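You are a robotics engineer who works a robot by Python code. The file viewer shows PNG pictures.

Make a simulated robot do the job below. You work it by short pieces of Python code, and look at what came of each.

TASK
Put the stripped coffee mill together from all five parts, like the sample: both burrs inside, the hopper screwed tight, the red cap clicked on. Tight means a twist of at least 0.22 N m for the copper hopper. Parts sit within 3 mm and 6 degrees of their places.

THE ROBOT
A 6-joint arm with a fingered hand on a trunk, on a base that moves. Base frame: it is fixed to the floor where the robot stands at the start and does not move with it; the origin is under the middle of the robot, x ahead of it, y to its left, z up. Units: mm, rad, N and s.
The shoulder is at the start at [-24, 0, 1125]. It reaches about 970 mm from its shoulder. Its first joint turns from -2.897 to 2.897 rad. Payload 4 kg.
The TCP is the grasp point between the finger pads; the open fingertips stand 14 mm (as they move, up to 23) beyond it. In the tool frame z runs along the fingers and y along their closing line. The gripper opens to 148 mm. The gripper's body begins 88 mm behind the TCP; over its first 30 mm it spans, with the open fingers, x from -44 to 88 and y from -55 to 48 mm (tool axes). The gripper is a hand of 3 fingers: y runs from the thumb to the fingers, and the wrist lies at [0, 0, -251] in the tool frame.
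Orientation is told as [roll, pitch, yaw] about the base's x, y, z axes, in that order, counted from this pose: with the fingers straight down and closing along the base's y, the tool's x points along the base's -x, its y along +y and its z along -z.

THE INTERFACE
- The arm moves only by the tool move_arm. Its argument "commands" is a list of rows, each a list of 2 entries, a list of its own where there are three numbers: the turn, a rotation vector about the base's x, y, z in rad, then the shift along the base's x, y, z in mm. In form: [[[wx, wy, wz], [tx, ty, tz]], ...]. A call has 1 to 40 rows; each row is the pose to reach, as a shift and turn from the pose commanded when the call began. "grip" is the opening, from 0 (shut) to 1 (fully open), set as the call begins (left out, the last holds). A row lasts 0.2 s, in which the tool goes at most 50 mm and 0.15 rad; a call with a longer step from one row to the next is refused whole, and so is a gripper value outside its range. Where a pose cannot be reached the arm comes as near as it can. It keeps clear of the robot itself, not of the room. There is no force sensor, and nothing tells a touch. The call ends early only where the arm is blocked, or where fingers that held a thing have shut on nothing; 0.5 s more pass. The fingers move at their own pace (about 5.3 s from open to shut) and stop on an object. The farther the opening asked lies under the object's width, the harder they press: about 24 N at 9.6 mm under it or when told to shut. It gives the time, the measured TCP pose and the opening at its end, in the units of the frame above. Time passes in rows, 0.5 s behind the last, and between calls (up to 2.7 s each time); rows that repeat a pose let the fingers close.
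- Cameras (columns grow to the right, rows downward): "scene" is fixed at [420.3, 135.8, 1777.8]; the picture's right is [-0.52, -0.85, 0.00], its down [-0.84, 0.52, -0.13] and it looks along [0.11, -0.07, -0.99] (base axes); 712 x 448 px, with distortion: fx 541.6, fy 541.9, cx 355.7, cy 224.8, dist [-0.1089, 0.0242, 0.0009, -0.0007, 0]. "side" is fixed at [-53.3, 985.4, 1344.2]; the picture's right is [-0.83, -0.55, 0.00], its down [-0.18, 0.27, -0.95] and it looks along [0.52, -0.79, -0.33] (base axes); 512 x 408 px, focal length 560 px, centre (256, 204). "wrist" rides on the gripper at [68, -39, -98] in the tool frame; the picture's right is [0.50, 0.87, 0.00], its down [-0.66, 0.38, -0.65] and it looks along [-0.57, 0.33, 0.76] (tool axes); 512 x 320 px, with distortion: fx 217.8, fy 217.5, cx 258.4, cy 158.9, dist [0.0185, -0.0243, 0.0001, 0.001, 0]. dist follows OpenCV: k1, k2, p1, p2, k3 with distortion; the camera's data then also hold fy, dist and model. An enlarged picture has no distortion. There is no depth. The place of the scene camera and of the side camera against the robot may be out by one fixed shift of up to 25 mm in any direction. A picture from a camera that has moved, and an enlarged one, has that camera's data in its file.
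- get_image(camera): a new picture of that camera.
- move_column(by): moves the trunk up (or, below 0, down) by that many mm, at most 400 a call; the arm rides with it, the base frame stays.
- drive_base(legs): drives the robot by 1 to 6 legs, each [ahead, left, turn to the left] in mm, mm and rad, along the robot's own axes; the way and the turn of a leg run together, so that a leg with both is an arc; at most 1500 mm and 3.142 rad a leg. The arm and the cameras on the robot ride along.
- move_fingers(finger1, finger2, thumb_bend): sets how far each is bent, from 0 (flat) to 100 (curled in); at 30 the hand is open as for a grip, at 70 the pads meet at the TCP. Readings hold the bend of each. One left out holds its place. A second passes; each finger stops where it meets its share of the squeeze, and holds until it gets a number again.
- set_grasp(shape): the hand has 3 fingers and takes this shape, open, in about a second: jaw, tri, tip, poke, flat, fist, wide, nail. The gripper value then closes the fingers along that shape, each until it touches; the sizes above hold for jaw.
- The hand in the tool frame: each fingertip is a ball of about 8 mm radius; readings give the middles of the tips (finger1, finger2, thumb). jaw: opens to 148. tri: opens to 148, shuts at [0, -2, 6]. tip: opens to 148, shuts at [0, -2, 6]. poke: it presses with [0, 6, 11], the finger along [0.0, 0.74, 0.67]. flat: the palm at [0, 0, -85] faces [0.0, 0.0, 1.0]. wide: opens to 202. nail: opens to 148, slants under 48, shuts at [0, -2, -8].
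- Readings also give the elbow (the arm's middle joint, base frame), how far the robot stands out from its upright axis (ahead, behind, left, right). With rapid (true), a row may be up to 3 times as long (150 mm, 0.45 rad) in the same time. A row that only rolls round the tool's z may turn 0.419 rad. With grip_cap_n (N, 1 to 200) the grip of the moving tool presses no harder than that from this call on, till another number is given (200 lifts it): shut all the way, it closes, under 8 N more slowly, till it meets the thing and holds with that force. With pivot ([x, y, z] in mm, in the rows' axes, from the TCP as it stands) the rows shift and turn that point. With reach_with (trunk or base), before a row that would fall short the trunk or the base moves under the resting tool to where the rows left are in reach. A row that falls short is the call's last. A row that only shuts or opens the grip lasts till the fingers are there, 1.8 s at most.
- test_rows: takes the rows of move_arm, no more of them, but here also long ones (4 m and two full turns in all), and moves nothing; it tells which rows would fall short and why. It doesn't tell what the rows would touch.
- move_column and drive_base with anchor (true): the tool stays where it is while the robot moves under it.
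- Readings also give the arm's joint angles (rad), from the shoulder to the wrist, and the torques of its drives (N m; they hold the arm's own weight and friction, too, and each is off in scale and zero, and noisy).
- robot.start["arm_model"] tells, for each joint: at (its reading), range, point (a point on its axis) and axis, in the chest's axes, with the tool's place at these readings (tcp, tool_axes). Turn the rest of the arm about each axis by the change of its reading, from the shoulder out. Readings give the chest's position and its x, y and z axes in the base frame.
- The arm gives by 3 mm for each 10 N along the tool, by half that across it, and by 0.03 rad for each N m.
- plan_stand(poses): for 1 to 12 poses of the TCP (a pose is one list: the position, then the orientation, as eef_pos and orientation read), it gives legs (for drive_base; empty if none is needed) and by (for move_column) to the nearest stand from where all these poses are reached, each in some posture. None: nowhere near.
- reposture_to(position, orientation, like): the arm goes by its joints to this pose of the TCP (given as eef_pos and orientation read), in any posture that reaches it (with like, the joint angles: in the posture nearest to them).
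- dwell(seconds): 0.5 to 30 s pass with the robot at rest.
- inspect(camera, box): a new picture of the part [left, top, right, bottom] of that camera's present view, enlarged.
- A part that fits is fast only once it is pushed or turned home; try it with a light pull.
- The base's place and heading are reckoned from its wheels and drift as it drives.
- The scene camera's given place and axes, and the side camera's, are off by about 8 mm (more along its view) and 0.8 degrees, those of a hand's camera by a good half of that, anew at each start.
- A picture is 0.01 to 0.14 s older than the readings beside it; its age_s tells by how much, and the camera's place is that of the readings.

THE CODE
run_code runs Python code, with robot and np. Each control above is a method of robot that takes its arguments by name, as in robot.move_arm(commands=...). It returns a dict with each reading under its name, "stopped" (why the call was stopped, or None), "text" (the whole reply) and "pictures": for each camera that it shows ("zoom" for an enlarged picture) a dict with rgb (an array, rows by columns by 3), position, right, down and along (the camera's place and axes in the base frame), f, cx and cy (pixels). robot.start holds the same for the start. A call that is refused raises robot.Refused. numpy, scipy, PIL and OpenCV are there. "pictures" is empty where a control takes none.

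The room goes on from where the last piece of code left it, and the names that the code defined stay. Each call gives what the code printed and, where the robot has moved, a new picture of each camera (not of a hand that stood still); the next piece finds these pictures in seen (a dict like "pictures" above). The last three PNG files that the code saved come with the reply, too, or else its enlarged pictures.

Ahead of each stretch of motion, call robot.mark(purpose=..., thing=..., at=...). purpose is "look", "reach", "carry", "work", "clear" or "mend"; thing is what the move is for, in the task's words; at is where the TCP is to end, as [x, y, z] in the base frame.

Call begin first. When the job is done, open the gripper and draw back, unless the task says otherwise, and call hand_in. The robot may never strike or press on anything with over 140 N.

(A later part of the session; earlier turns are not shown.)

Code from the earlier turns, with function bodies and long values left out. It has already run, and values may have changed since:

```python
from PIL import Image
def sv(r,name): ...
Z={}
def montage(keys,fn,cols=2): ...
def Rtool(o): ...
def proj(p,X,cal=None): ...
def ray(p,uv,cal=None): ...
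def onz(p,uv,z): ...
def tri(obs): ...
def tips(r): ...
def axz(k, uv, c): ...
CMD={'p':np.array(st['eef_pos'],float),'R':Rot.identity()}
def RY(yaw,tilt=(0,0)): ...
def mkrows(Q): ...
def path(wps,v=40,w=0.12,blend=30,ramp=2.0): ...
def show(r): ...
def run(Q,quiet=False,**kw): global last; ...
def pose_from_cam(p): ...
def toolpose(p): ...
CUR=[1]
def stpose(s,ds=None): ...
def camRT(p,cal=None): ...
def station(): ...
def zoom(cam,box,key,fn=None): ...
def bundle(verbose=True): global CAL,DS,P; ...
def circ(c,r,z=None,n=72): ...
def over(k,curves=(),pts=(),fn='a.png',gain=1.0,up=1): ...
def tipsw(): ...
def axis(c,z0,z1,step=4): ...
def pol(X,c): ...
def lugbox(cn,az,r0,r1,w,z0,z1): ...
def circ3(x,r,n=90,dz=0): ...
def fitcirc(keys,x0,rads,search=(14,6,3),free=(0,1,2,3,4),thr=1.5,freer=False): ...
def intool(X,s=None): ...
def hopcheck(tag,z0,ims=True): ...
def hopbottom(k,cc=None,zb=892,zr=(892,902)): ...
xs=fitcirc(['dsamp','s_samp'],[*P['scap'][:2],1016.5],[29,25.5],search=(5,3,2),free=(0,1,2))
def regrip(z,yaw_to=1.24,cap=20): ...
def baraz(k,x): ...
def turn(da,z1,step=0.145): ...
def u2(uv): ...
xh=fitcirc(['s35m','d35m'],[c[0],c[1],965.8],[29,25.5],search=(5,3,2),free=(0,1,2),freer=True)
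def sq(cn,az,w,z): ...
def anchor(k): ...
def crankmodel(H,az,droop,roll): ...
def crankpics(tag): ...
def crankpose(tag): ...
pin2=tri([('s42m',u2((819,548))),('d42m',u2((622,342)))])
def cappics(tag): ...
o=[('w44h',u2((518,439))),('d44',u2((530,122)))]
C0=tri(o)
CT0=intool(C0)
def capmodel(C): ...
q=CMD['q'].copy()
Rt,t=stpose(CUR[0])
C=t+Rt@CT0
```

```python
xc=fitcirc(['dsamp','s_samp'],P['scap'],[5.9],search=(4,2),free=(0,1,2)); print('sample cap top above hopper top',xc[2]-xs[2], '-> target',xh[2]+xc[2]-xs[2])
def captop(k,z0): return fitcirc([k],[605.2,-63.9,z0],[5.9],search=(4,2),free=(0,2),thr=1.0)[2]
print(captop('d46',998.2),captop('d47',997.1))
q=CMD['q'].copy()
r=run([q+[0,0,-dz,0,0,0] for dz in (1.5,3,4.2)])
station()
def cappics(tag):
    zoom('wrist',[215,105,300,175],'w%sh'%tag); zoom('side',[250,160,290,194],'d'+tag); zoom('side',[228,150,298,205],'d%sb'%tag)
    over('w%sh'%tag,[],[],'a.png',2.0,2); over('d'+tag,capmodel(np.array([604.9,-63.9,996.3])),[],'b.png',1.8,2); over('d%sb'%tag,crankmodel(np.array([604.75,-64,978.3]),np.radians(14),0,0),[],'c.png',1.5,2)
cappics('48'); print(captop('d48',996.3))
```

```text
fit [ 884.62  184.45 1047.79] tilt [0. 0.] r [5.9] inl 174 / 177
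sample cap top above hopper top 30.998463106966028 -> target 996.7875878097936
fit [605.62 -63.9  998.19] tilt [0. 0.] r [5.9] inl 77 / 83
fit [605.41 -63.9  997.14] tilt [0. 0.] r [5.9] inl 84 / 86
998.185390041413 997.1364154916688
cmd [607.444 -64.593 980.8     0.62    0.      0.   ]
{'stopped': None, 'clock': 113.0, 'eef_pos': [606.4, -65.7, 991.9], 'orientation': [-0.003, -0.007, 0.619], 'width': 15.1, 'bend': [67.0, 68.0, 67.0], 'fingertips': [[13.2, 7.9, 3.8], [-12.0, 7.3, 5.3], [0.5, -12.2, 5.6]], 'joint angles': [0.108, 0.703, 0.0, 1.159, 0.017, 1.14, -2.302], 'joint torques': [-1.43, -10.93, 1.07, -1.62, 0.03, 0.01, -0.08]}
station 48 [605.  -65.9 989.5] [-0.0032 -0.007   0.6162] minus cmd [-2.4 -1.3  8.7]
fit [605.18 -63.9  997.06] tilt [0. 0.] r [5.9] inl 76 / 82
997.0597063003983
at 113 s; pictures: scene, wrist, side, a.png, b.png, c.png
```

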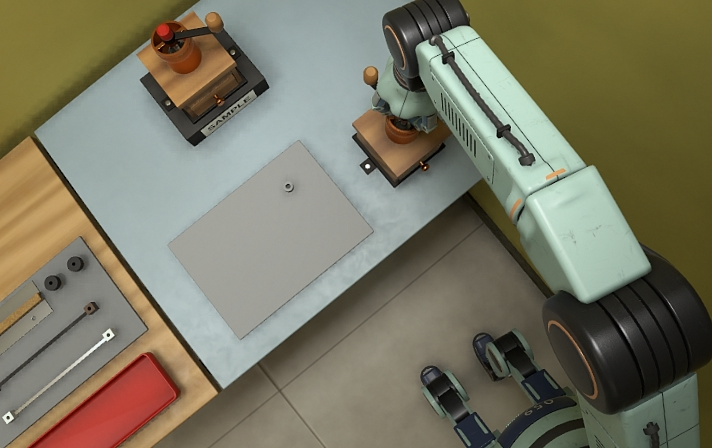

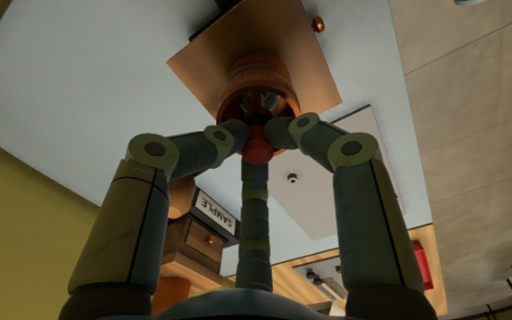

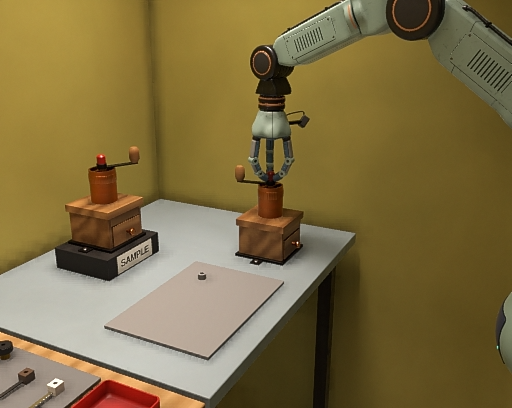

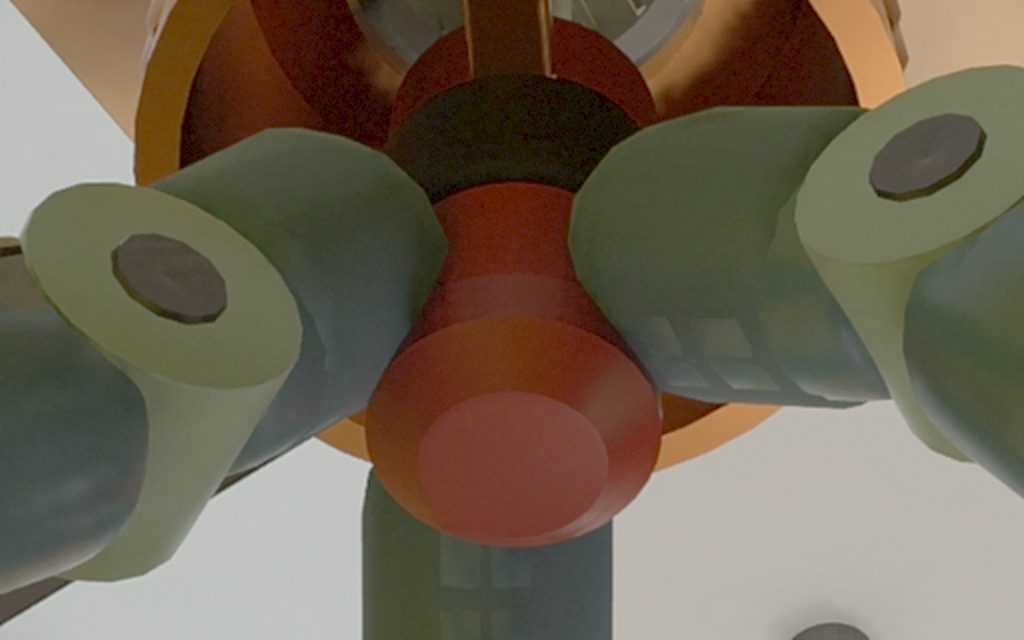

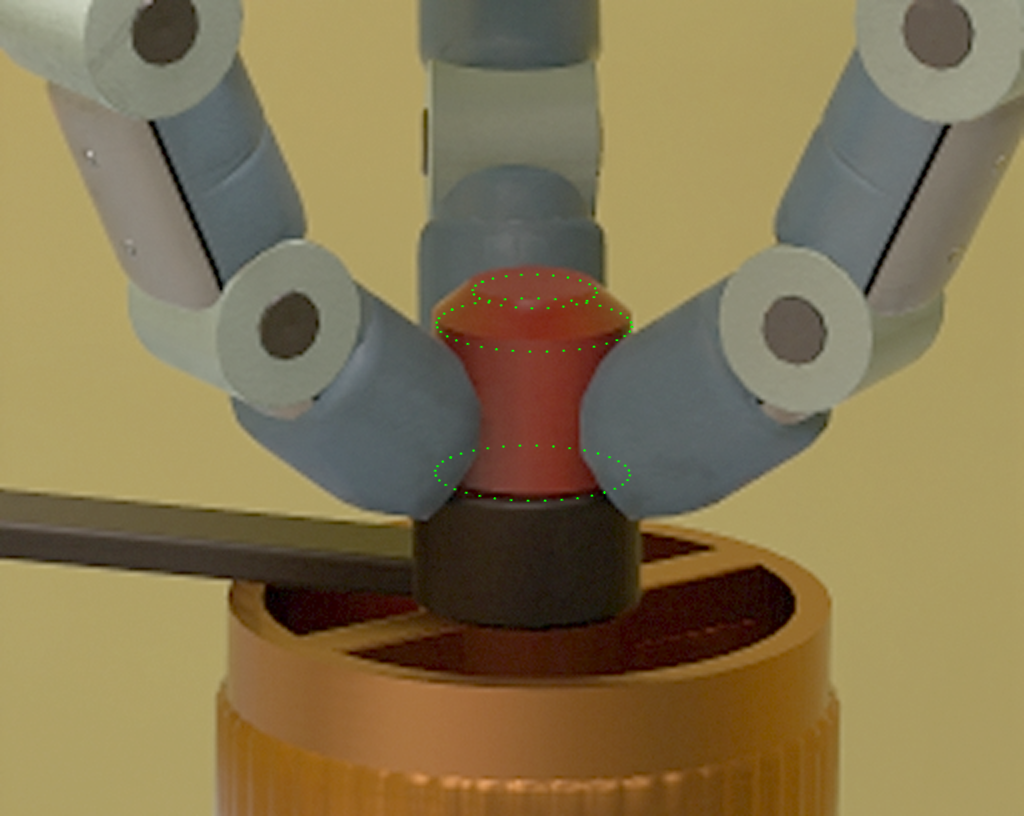

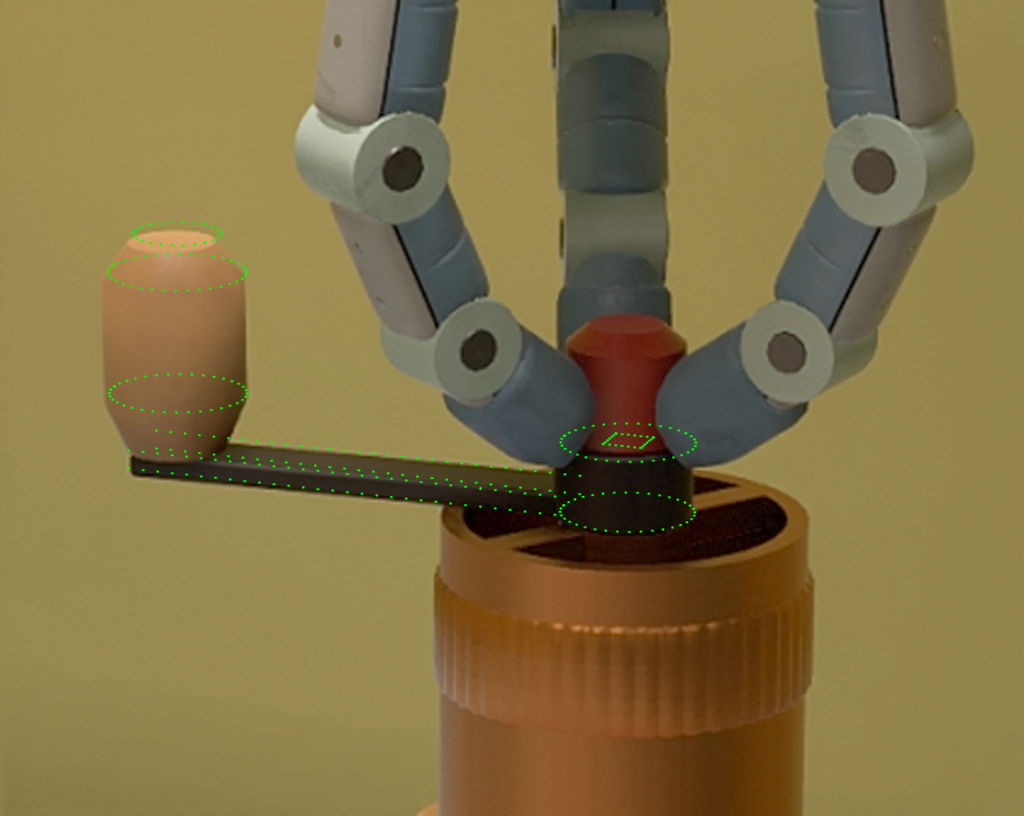

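```python
robot.mark(purpose='work',thing='red cap',at=[606.5,-64.7,993.7])
q=CMD['q'].copy(); Q=np.tile(q,(4,1)); Q[:,2]=[986,990.5,992.5,993.7]
r=run(Q)
station(); cappics('49'); print(captop('d49',998))
```

```text
cmd [607.444 -64.593 993.7     0.62    0.      0.   ]
{'stopped': None, 'clock': 114.0, 'eef_pos': [605.4, -65.2, 993.8], 'orientation': [-0.002, -0.001, 0.618], 'width': 14.8, 'bend': [67.0, 68.0, 67.0], 'fingertips': [[12.8, 7.7, 5.2], [-11.9, 5.8, 4.5], [0.5, -12.2, 5.6]], 'joint angles': [0.106, 0.7, 0.0, 1.154, 0.016, 1.155, -2.3], 'joint torques': [-1.21, -22.87, 1.04, -8.9, 0.14, -0.03, -0.11]}
station 49 [604.7 -64.3 991.8] [ 0.0006 -0.0003  0.6165] minus cmd [-2.7  0.3 -1.9]
fit [605.3  -63.9  998.15] tilt [0. 0.] r [5.9] inl 81 / 87
998.145795190452
at 114 s; pictures: scene, wrist, side, a.png, b.png, c.png
```

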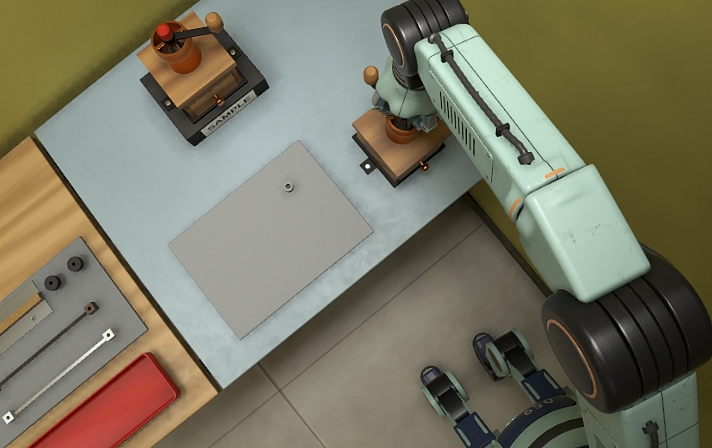

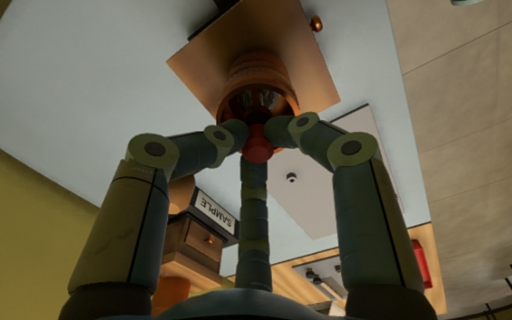

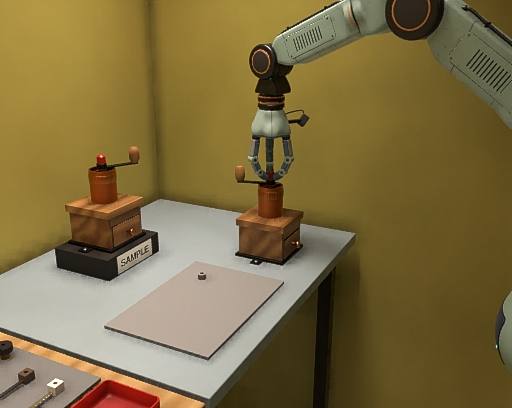

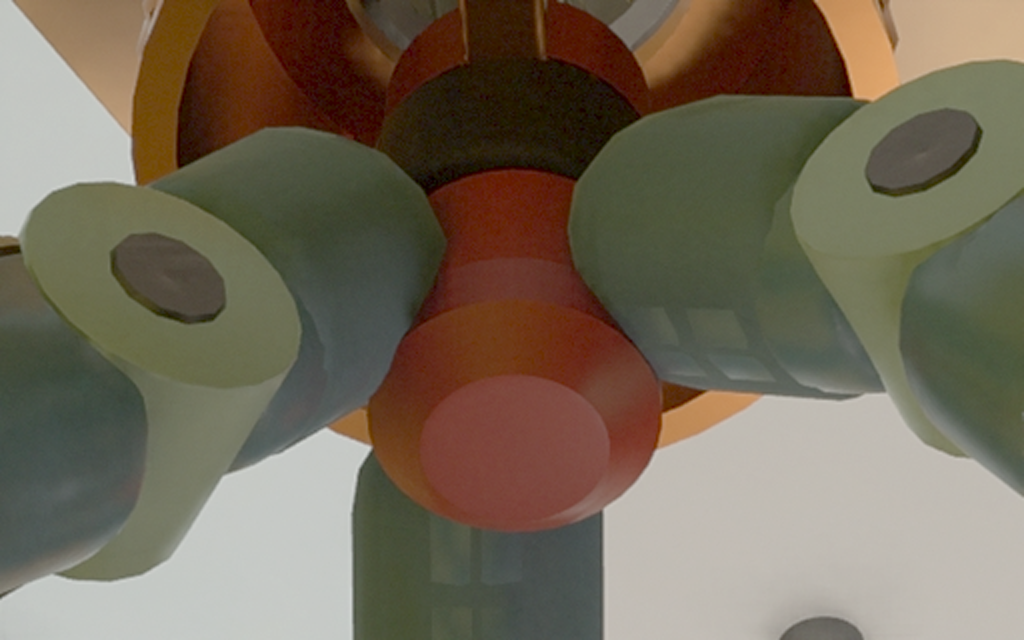

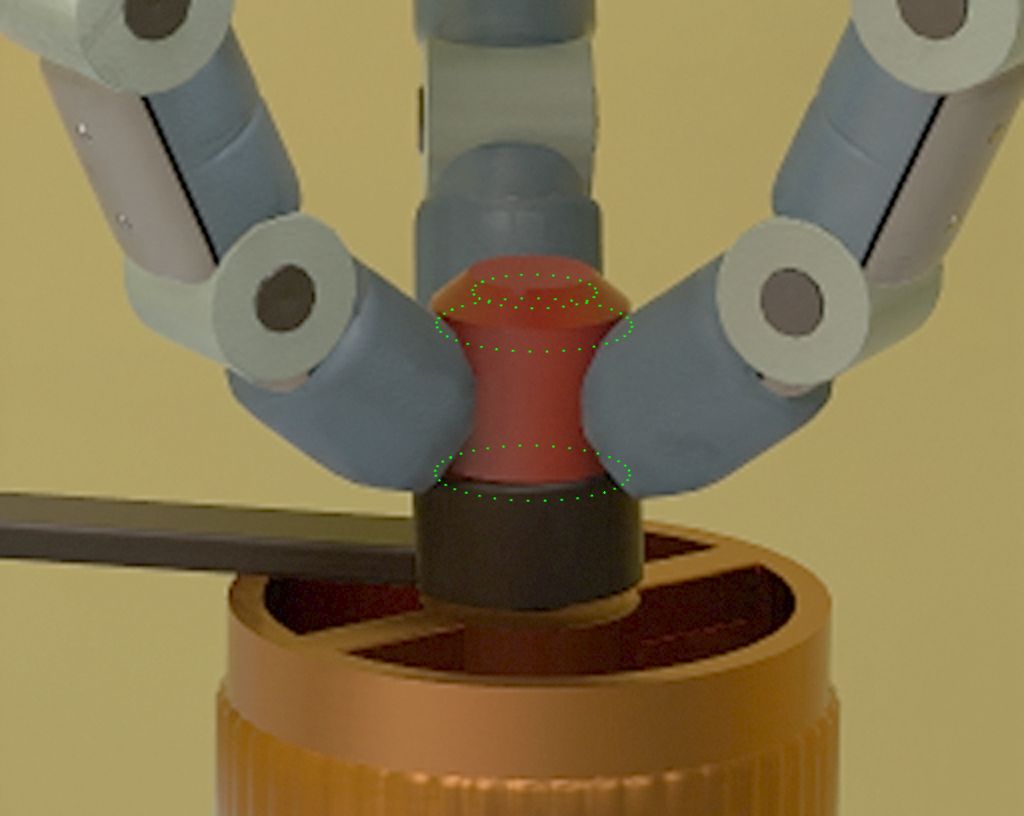

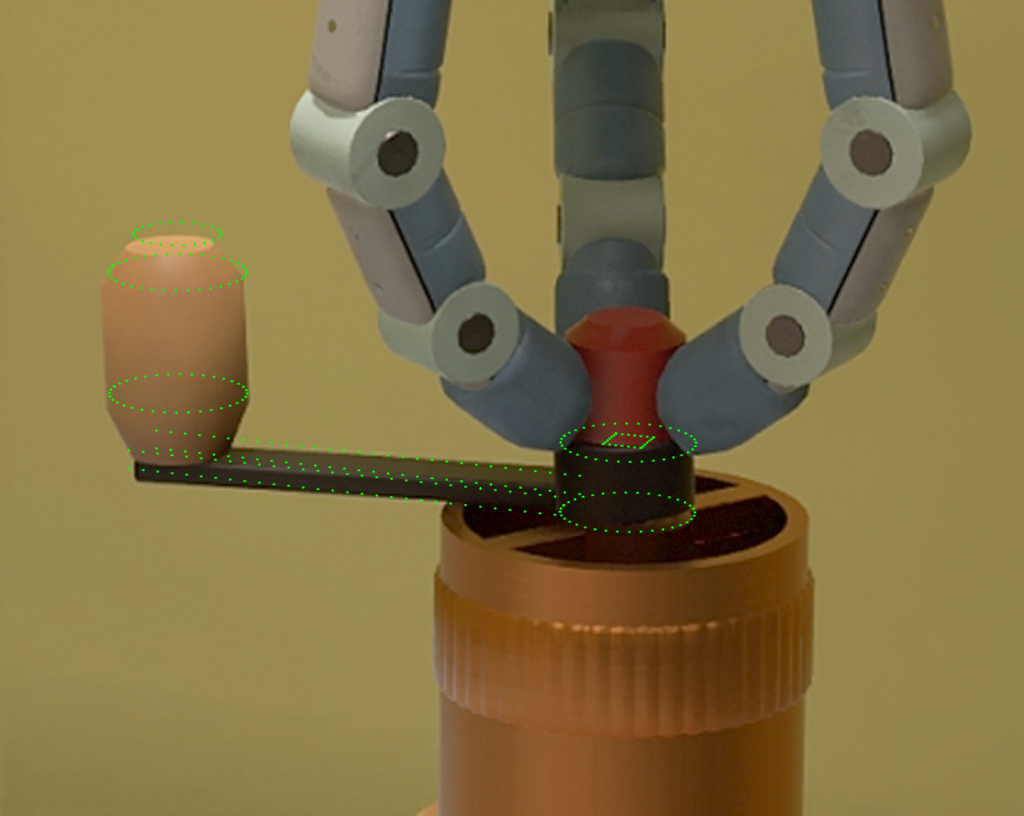

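```python
zoom('wrist',[225,75,295,125],'w49c')
q=CMD['q'].copy(); Q=np.tile(q,(2,1)); Q[:,2]=[995,996.2]
r=run(Q)
station(); cappics('50'); print(captop('d50',1000.3))
zoom('wrist',[225,75,295,125],'w50c')
Image.fromarray((np.concatenate([Z['w49c']['rgb'],Z['w50c']['rgb']],1)/255.).__pow__(0.5).__mul__(255).astype(np.uint8)).save('a.png')
```

```text
cmd [607.444 -64.593 996.2     0.62    0.      0.   ]
{'stopped': None, 'clock': 114.8, 'eef_pos': [606.7, -65.6, 996.8], 'orientation': [-0.002, -0.003, 0.618], 'width': 14.8, 'bend': [67.0, 68.0, 67.0], 'fingertips': [[12.8, 7.7, 5.2], [-11.9, 5.8, 4.5], [0.5, -12.2, 5.6]], 'joint angles': [0.108, 0.696, 0.0, 1.152, 0.016, 1.161, -2.302], 'joint torques': [-1.22, -23.07, 1.02, -8.96, 0.1, 0.0, -0.08]}
station 50 [606.5 -65.6 996.1] [0.0022 0.0002 0.617 ] minus cmd [-1.  -1.  -0.1]
fit [ 605.91  -63.9  1000.61] tilt [0. 0.] r [5.9] inl 27 / 34
1000.6107539124191
at 115 s; pictures: scene, wrist, side, b.png, c.png, a.png
```

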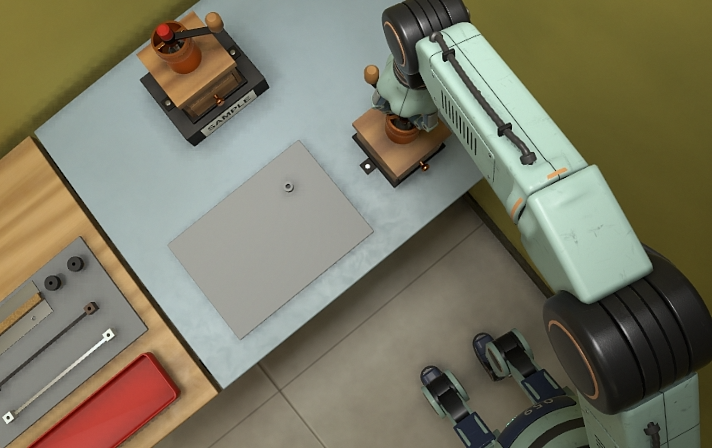

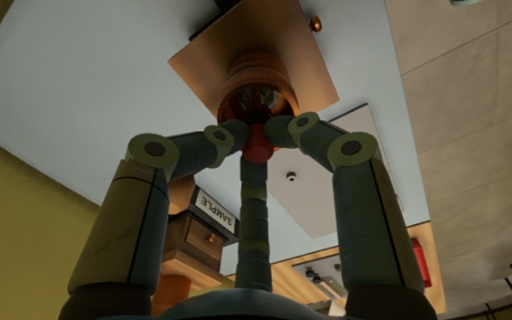

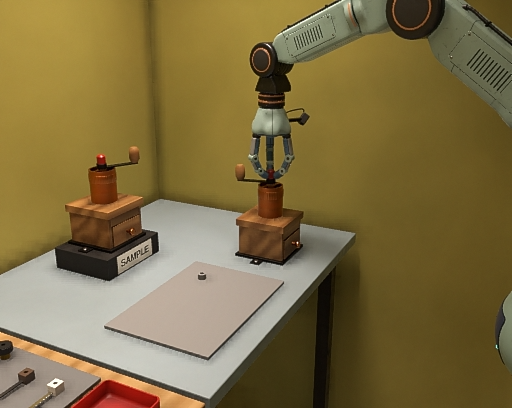

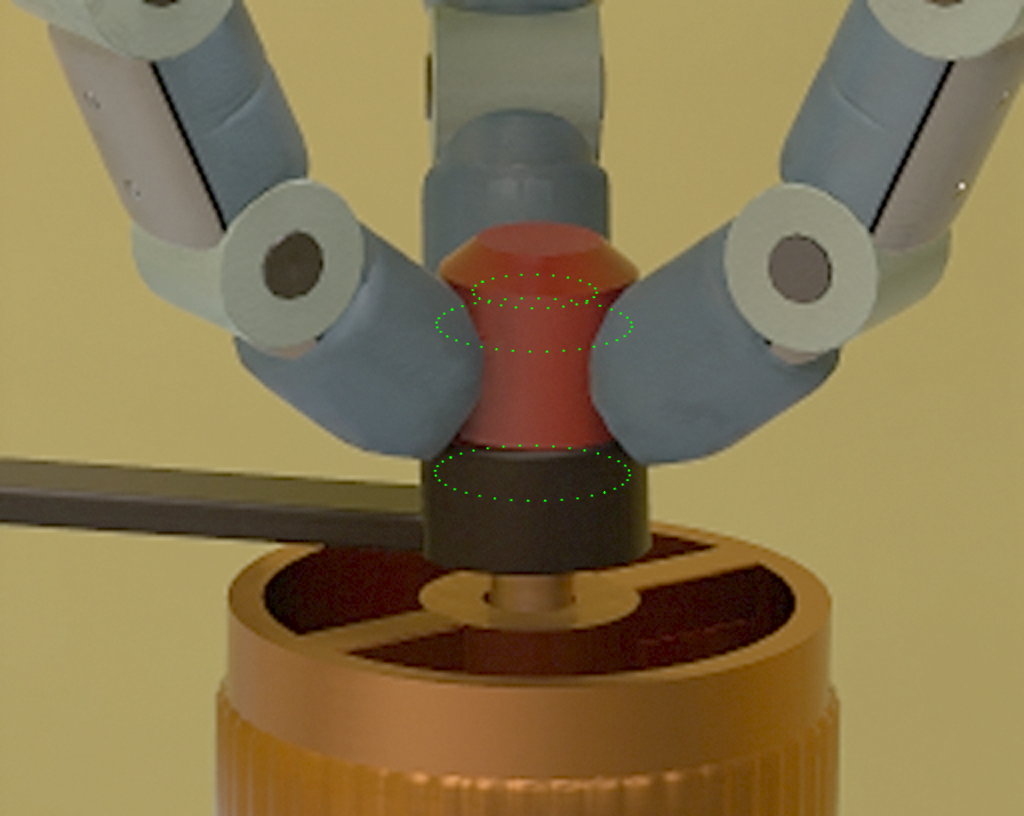

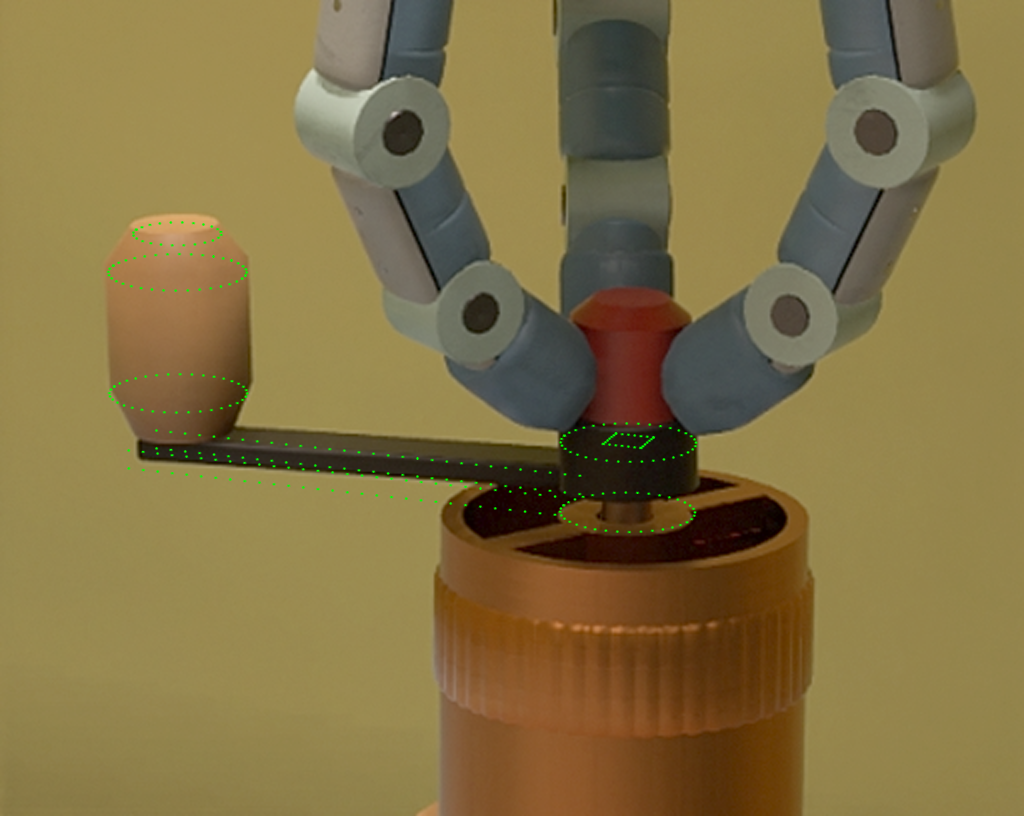

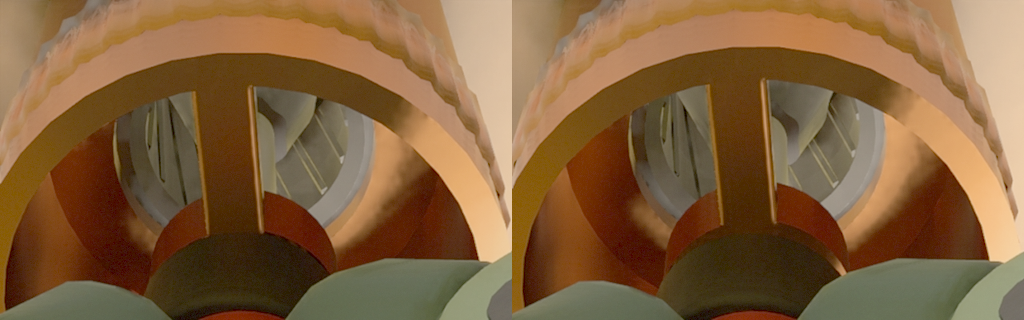

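```python
robot.mark(purpose='work',thing='red cap',at=[606.5,-64.7,991])
q=CMD['q'].copy(); Q=np.tile(q,(3,1)); Q[:,2]=[994,992,990.8]
r=run(Q,quiet=True)
robot.mark(purpose='clear',thing='red cap',at=[480,-100,1110])
r=run([Q[-1]],grip=0.22,quiet=True)
r=run(path([[607,-64.6,1075,0.62],[480,-100,1110,0.62]],v=35,blend=35),grip=0.55)
station()
zoom('side',[222,150,318,270],'dF'); zoom('side',[245,165,295,222],'dFc'); zoom('side',[228,155,298,205],'dFb'); zoom('scene',[355,55,435,145],'sF'); zoom('scene',[380,90,430,135],'sFc')
C=fitcirc(['dFc','sFc'],[605.3,-63.8,997.1],[5.9],search=(6,3,2),free=(0,1,2))
Hh=fitcirc(['dFc','sFc'],xh[:3],[28.95,25.5],search=(3,2))
K=fitcirc(['dFb','sF'],[680.5,-47.5,1001.5],[7.05],search=(8,4,2),free=(0,1,2))
Hc=C[:3]-[0,0,18.5]; print('cap above hopper',C[2]-Hh[2],'crank droop deg',np.degrees(np.arctan2(26.3,75.8)-np.arctan2(K[2]-Hc[2],np.hypot(*(K[:2]-Hc[:2])))))
over('dF',[],[],'a.png',1.3,2); over('sF',[circ(K,7.05,n=20)],[],'b.png',1.2,2); over('dFb',[],[],'c.png',1.4,2)
```

```text
cmd [ 480.   -100.   1110.      0.62    0.      0.  ]
{'stopped': None, 'clock': 119.0, 'eef_pos': [479.0, -100.2, 1110.7], 'orientation': [0.0, -0.004, 0.618], 'width': 81.2, 'bend': [48.0, 49.0, 48.0], 'fingertips': [[41.6, 24.4, 6.0], [-40.9, 23.6, 5.7], [0.8, -50.1, 5.5]], 'joint angles': [0.213, 0.262, 0.0, 1.567, 0.033, 1.18, -2.41], 'joint torques': [-1.07, -15.95, 1.14, -8.63, -0.04, 0.04, -0.06]}
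station 51 [ 478.  -100.9 1109.3] [ 0.0001 -0.0027  0.617 ] minus cmd [-2.  -0.9 -0.7]
fit [605.17 -64.41 997.16] tilt [0. 0.] r [5.9] inl 141 / 172
fit [604.84 -63.87 965.85] tilt [0.002  0.0019] r [28.95 25.5 ] inl 274 / 290
fit [ 680.42  -47.98 1002.21] tilt [0. 0.] r [7.05] inl 162 / 178
cap above hopper 31.30926786686871 crank droop deg 2.135220868128691
at 119 s; pictures: scene, wrist, side, a.png, b.png, c.png
```

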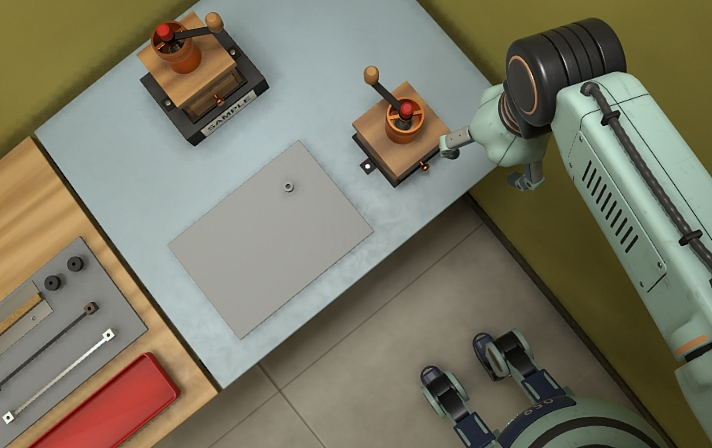

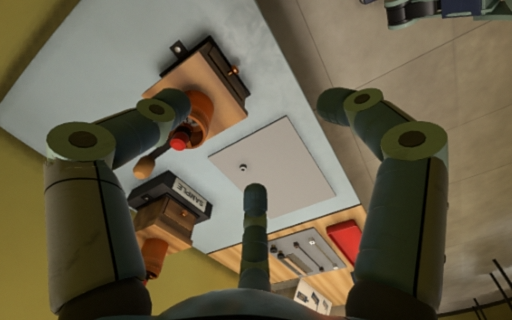

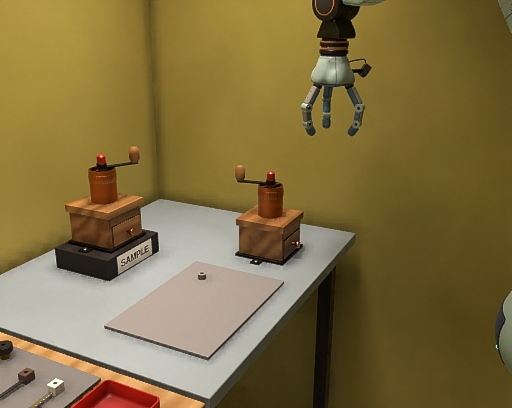

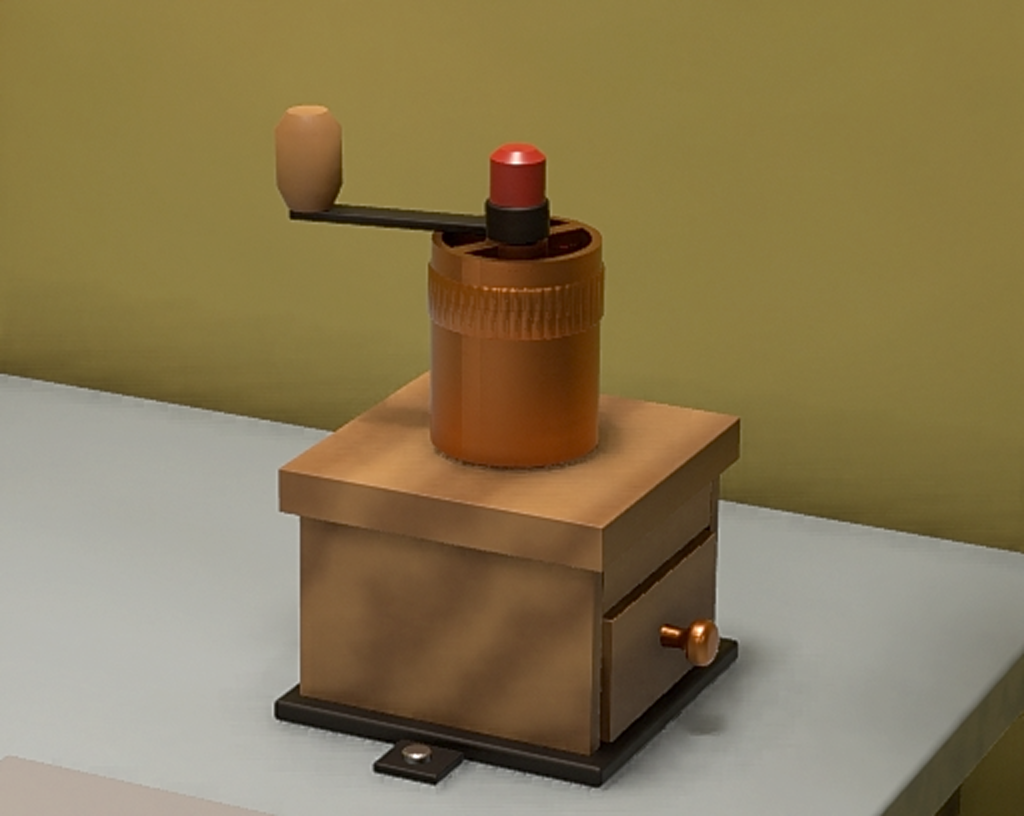

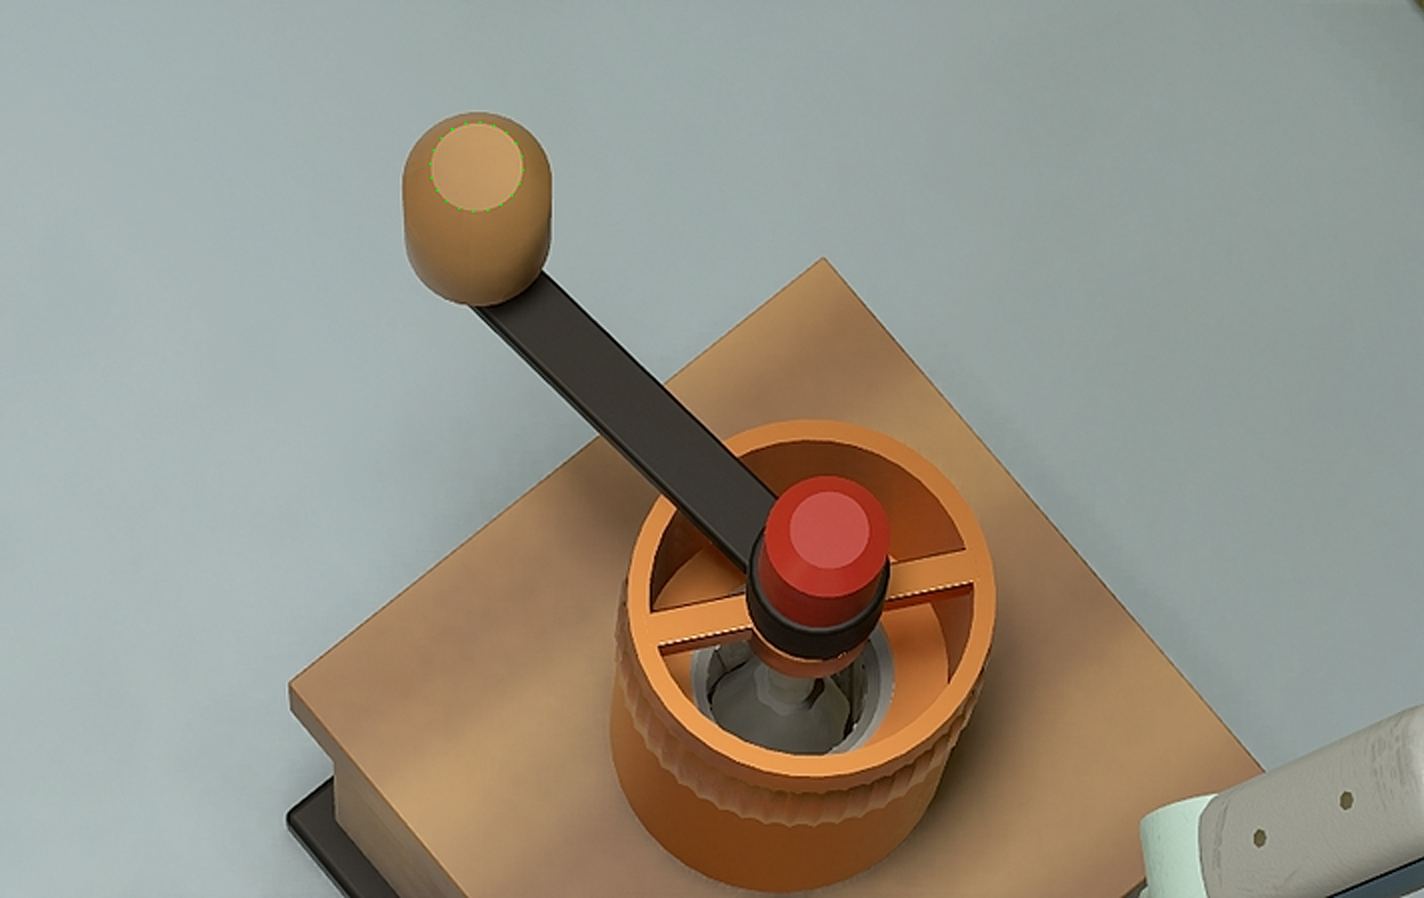

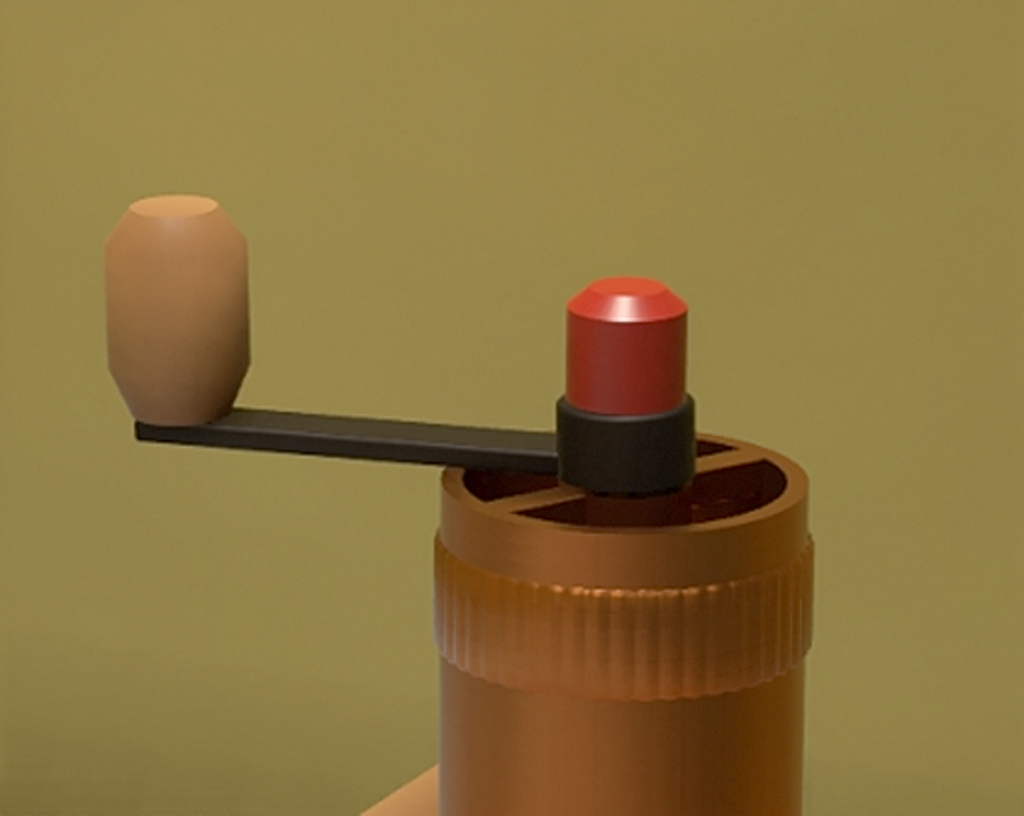

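```python
print('under torque',baraz('d25',xh)[0],'after release',baraz('d35m',xh)[0],baraz('s35m',xh)[0],'now',baraz('sFc',xh)[0])
```

```text
under torque 69.6 after release 69.6 69.8 now 69.8
at 119 s; pictures: none, as the robot has not moved
```

Request:
hand_in()

```text
Handed in.
```

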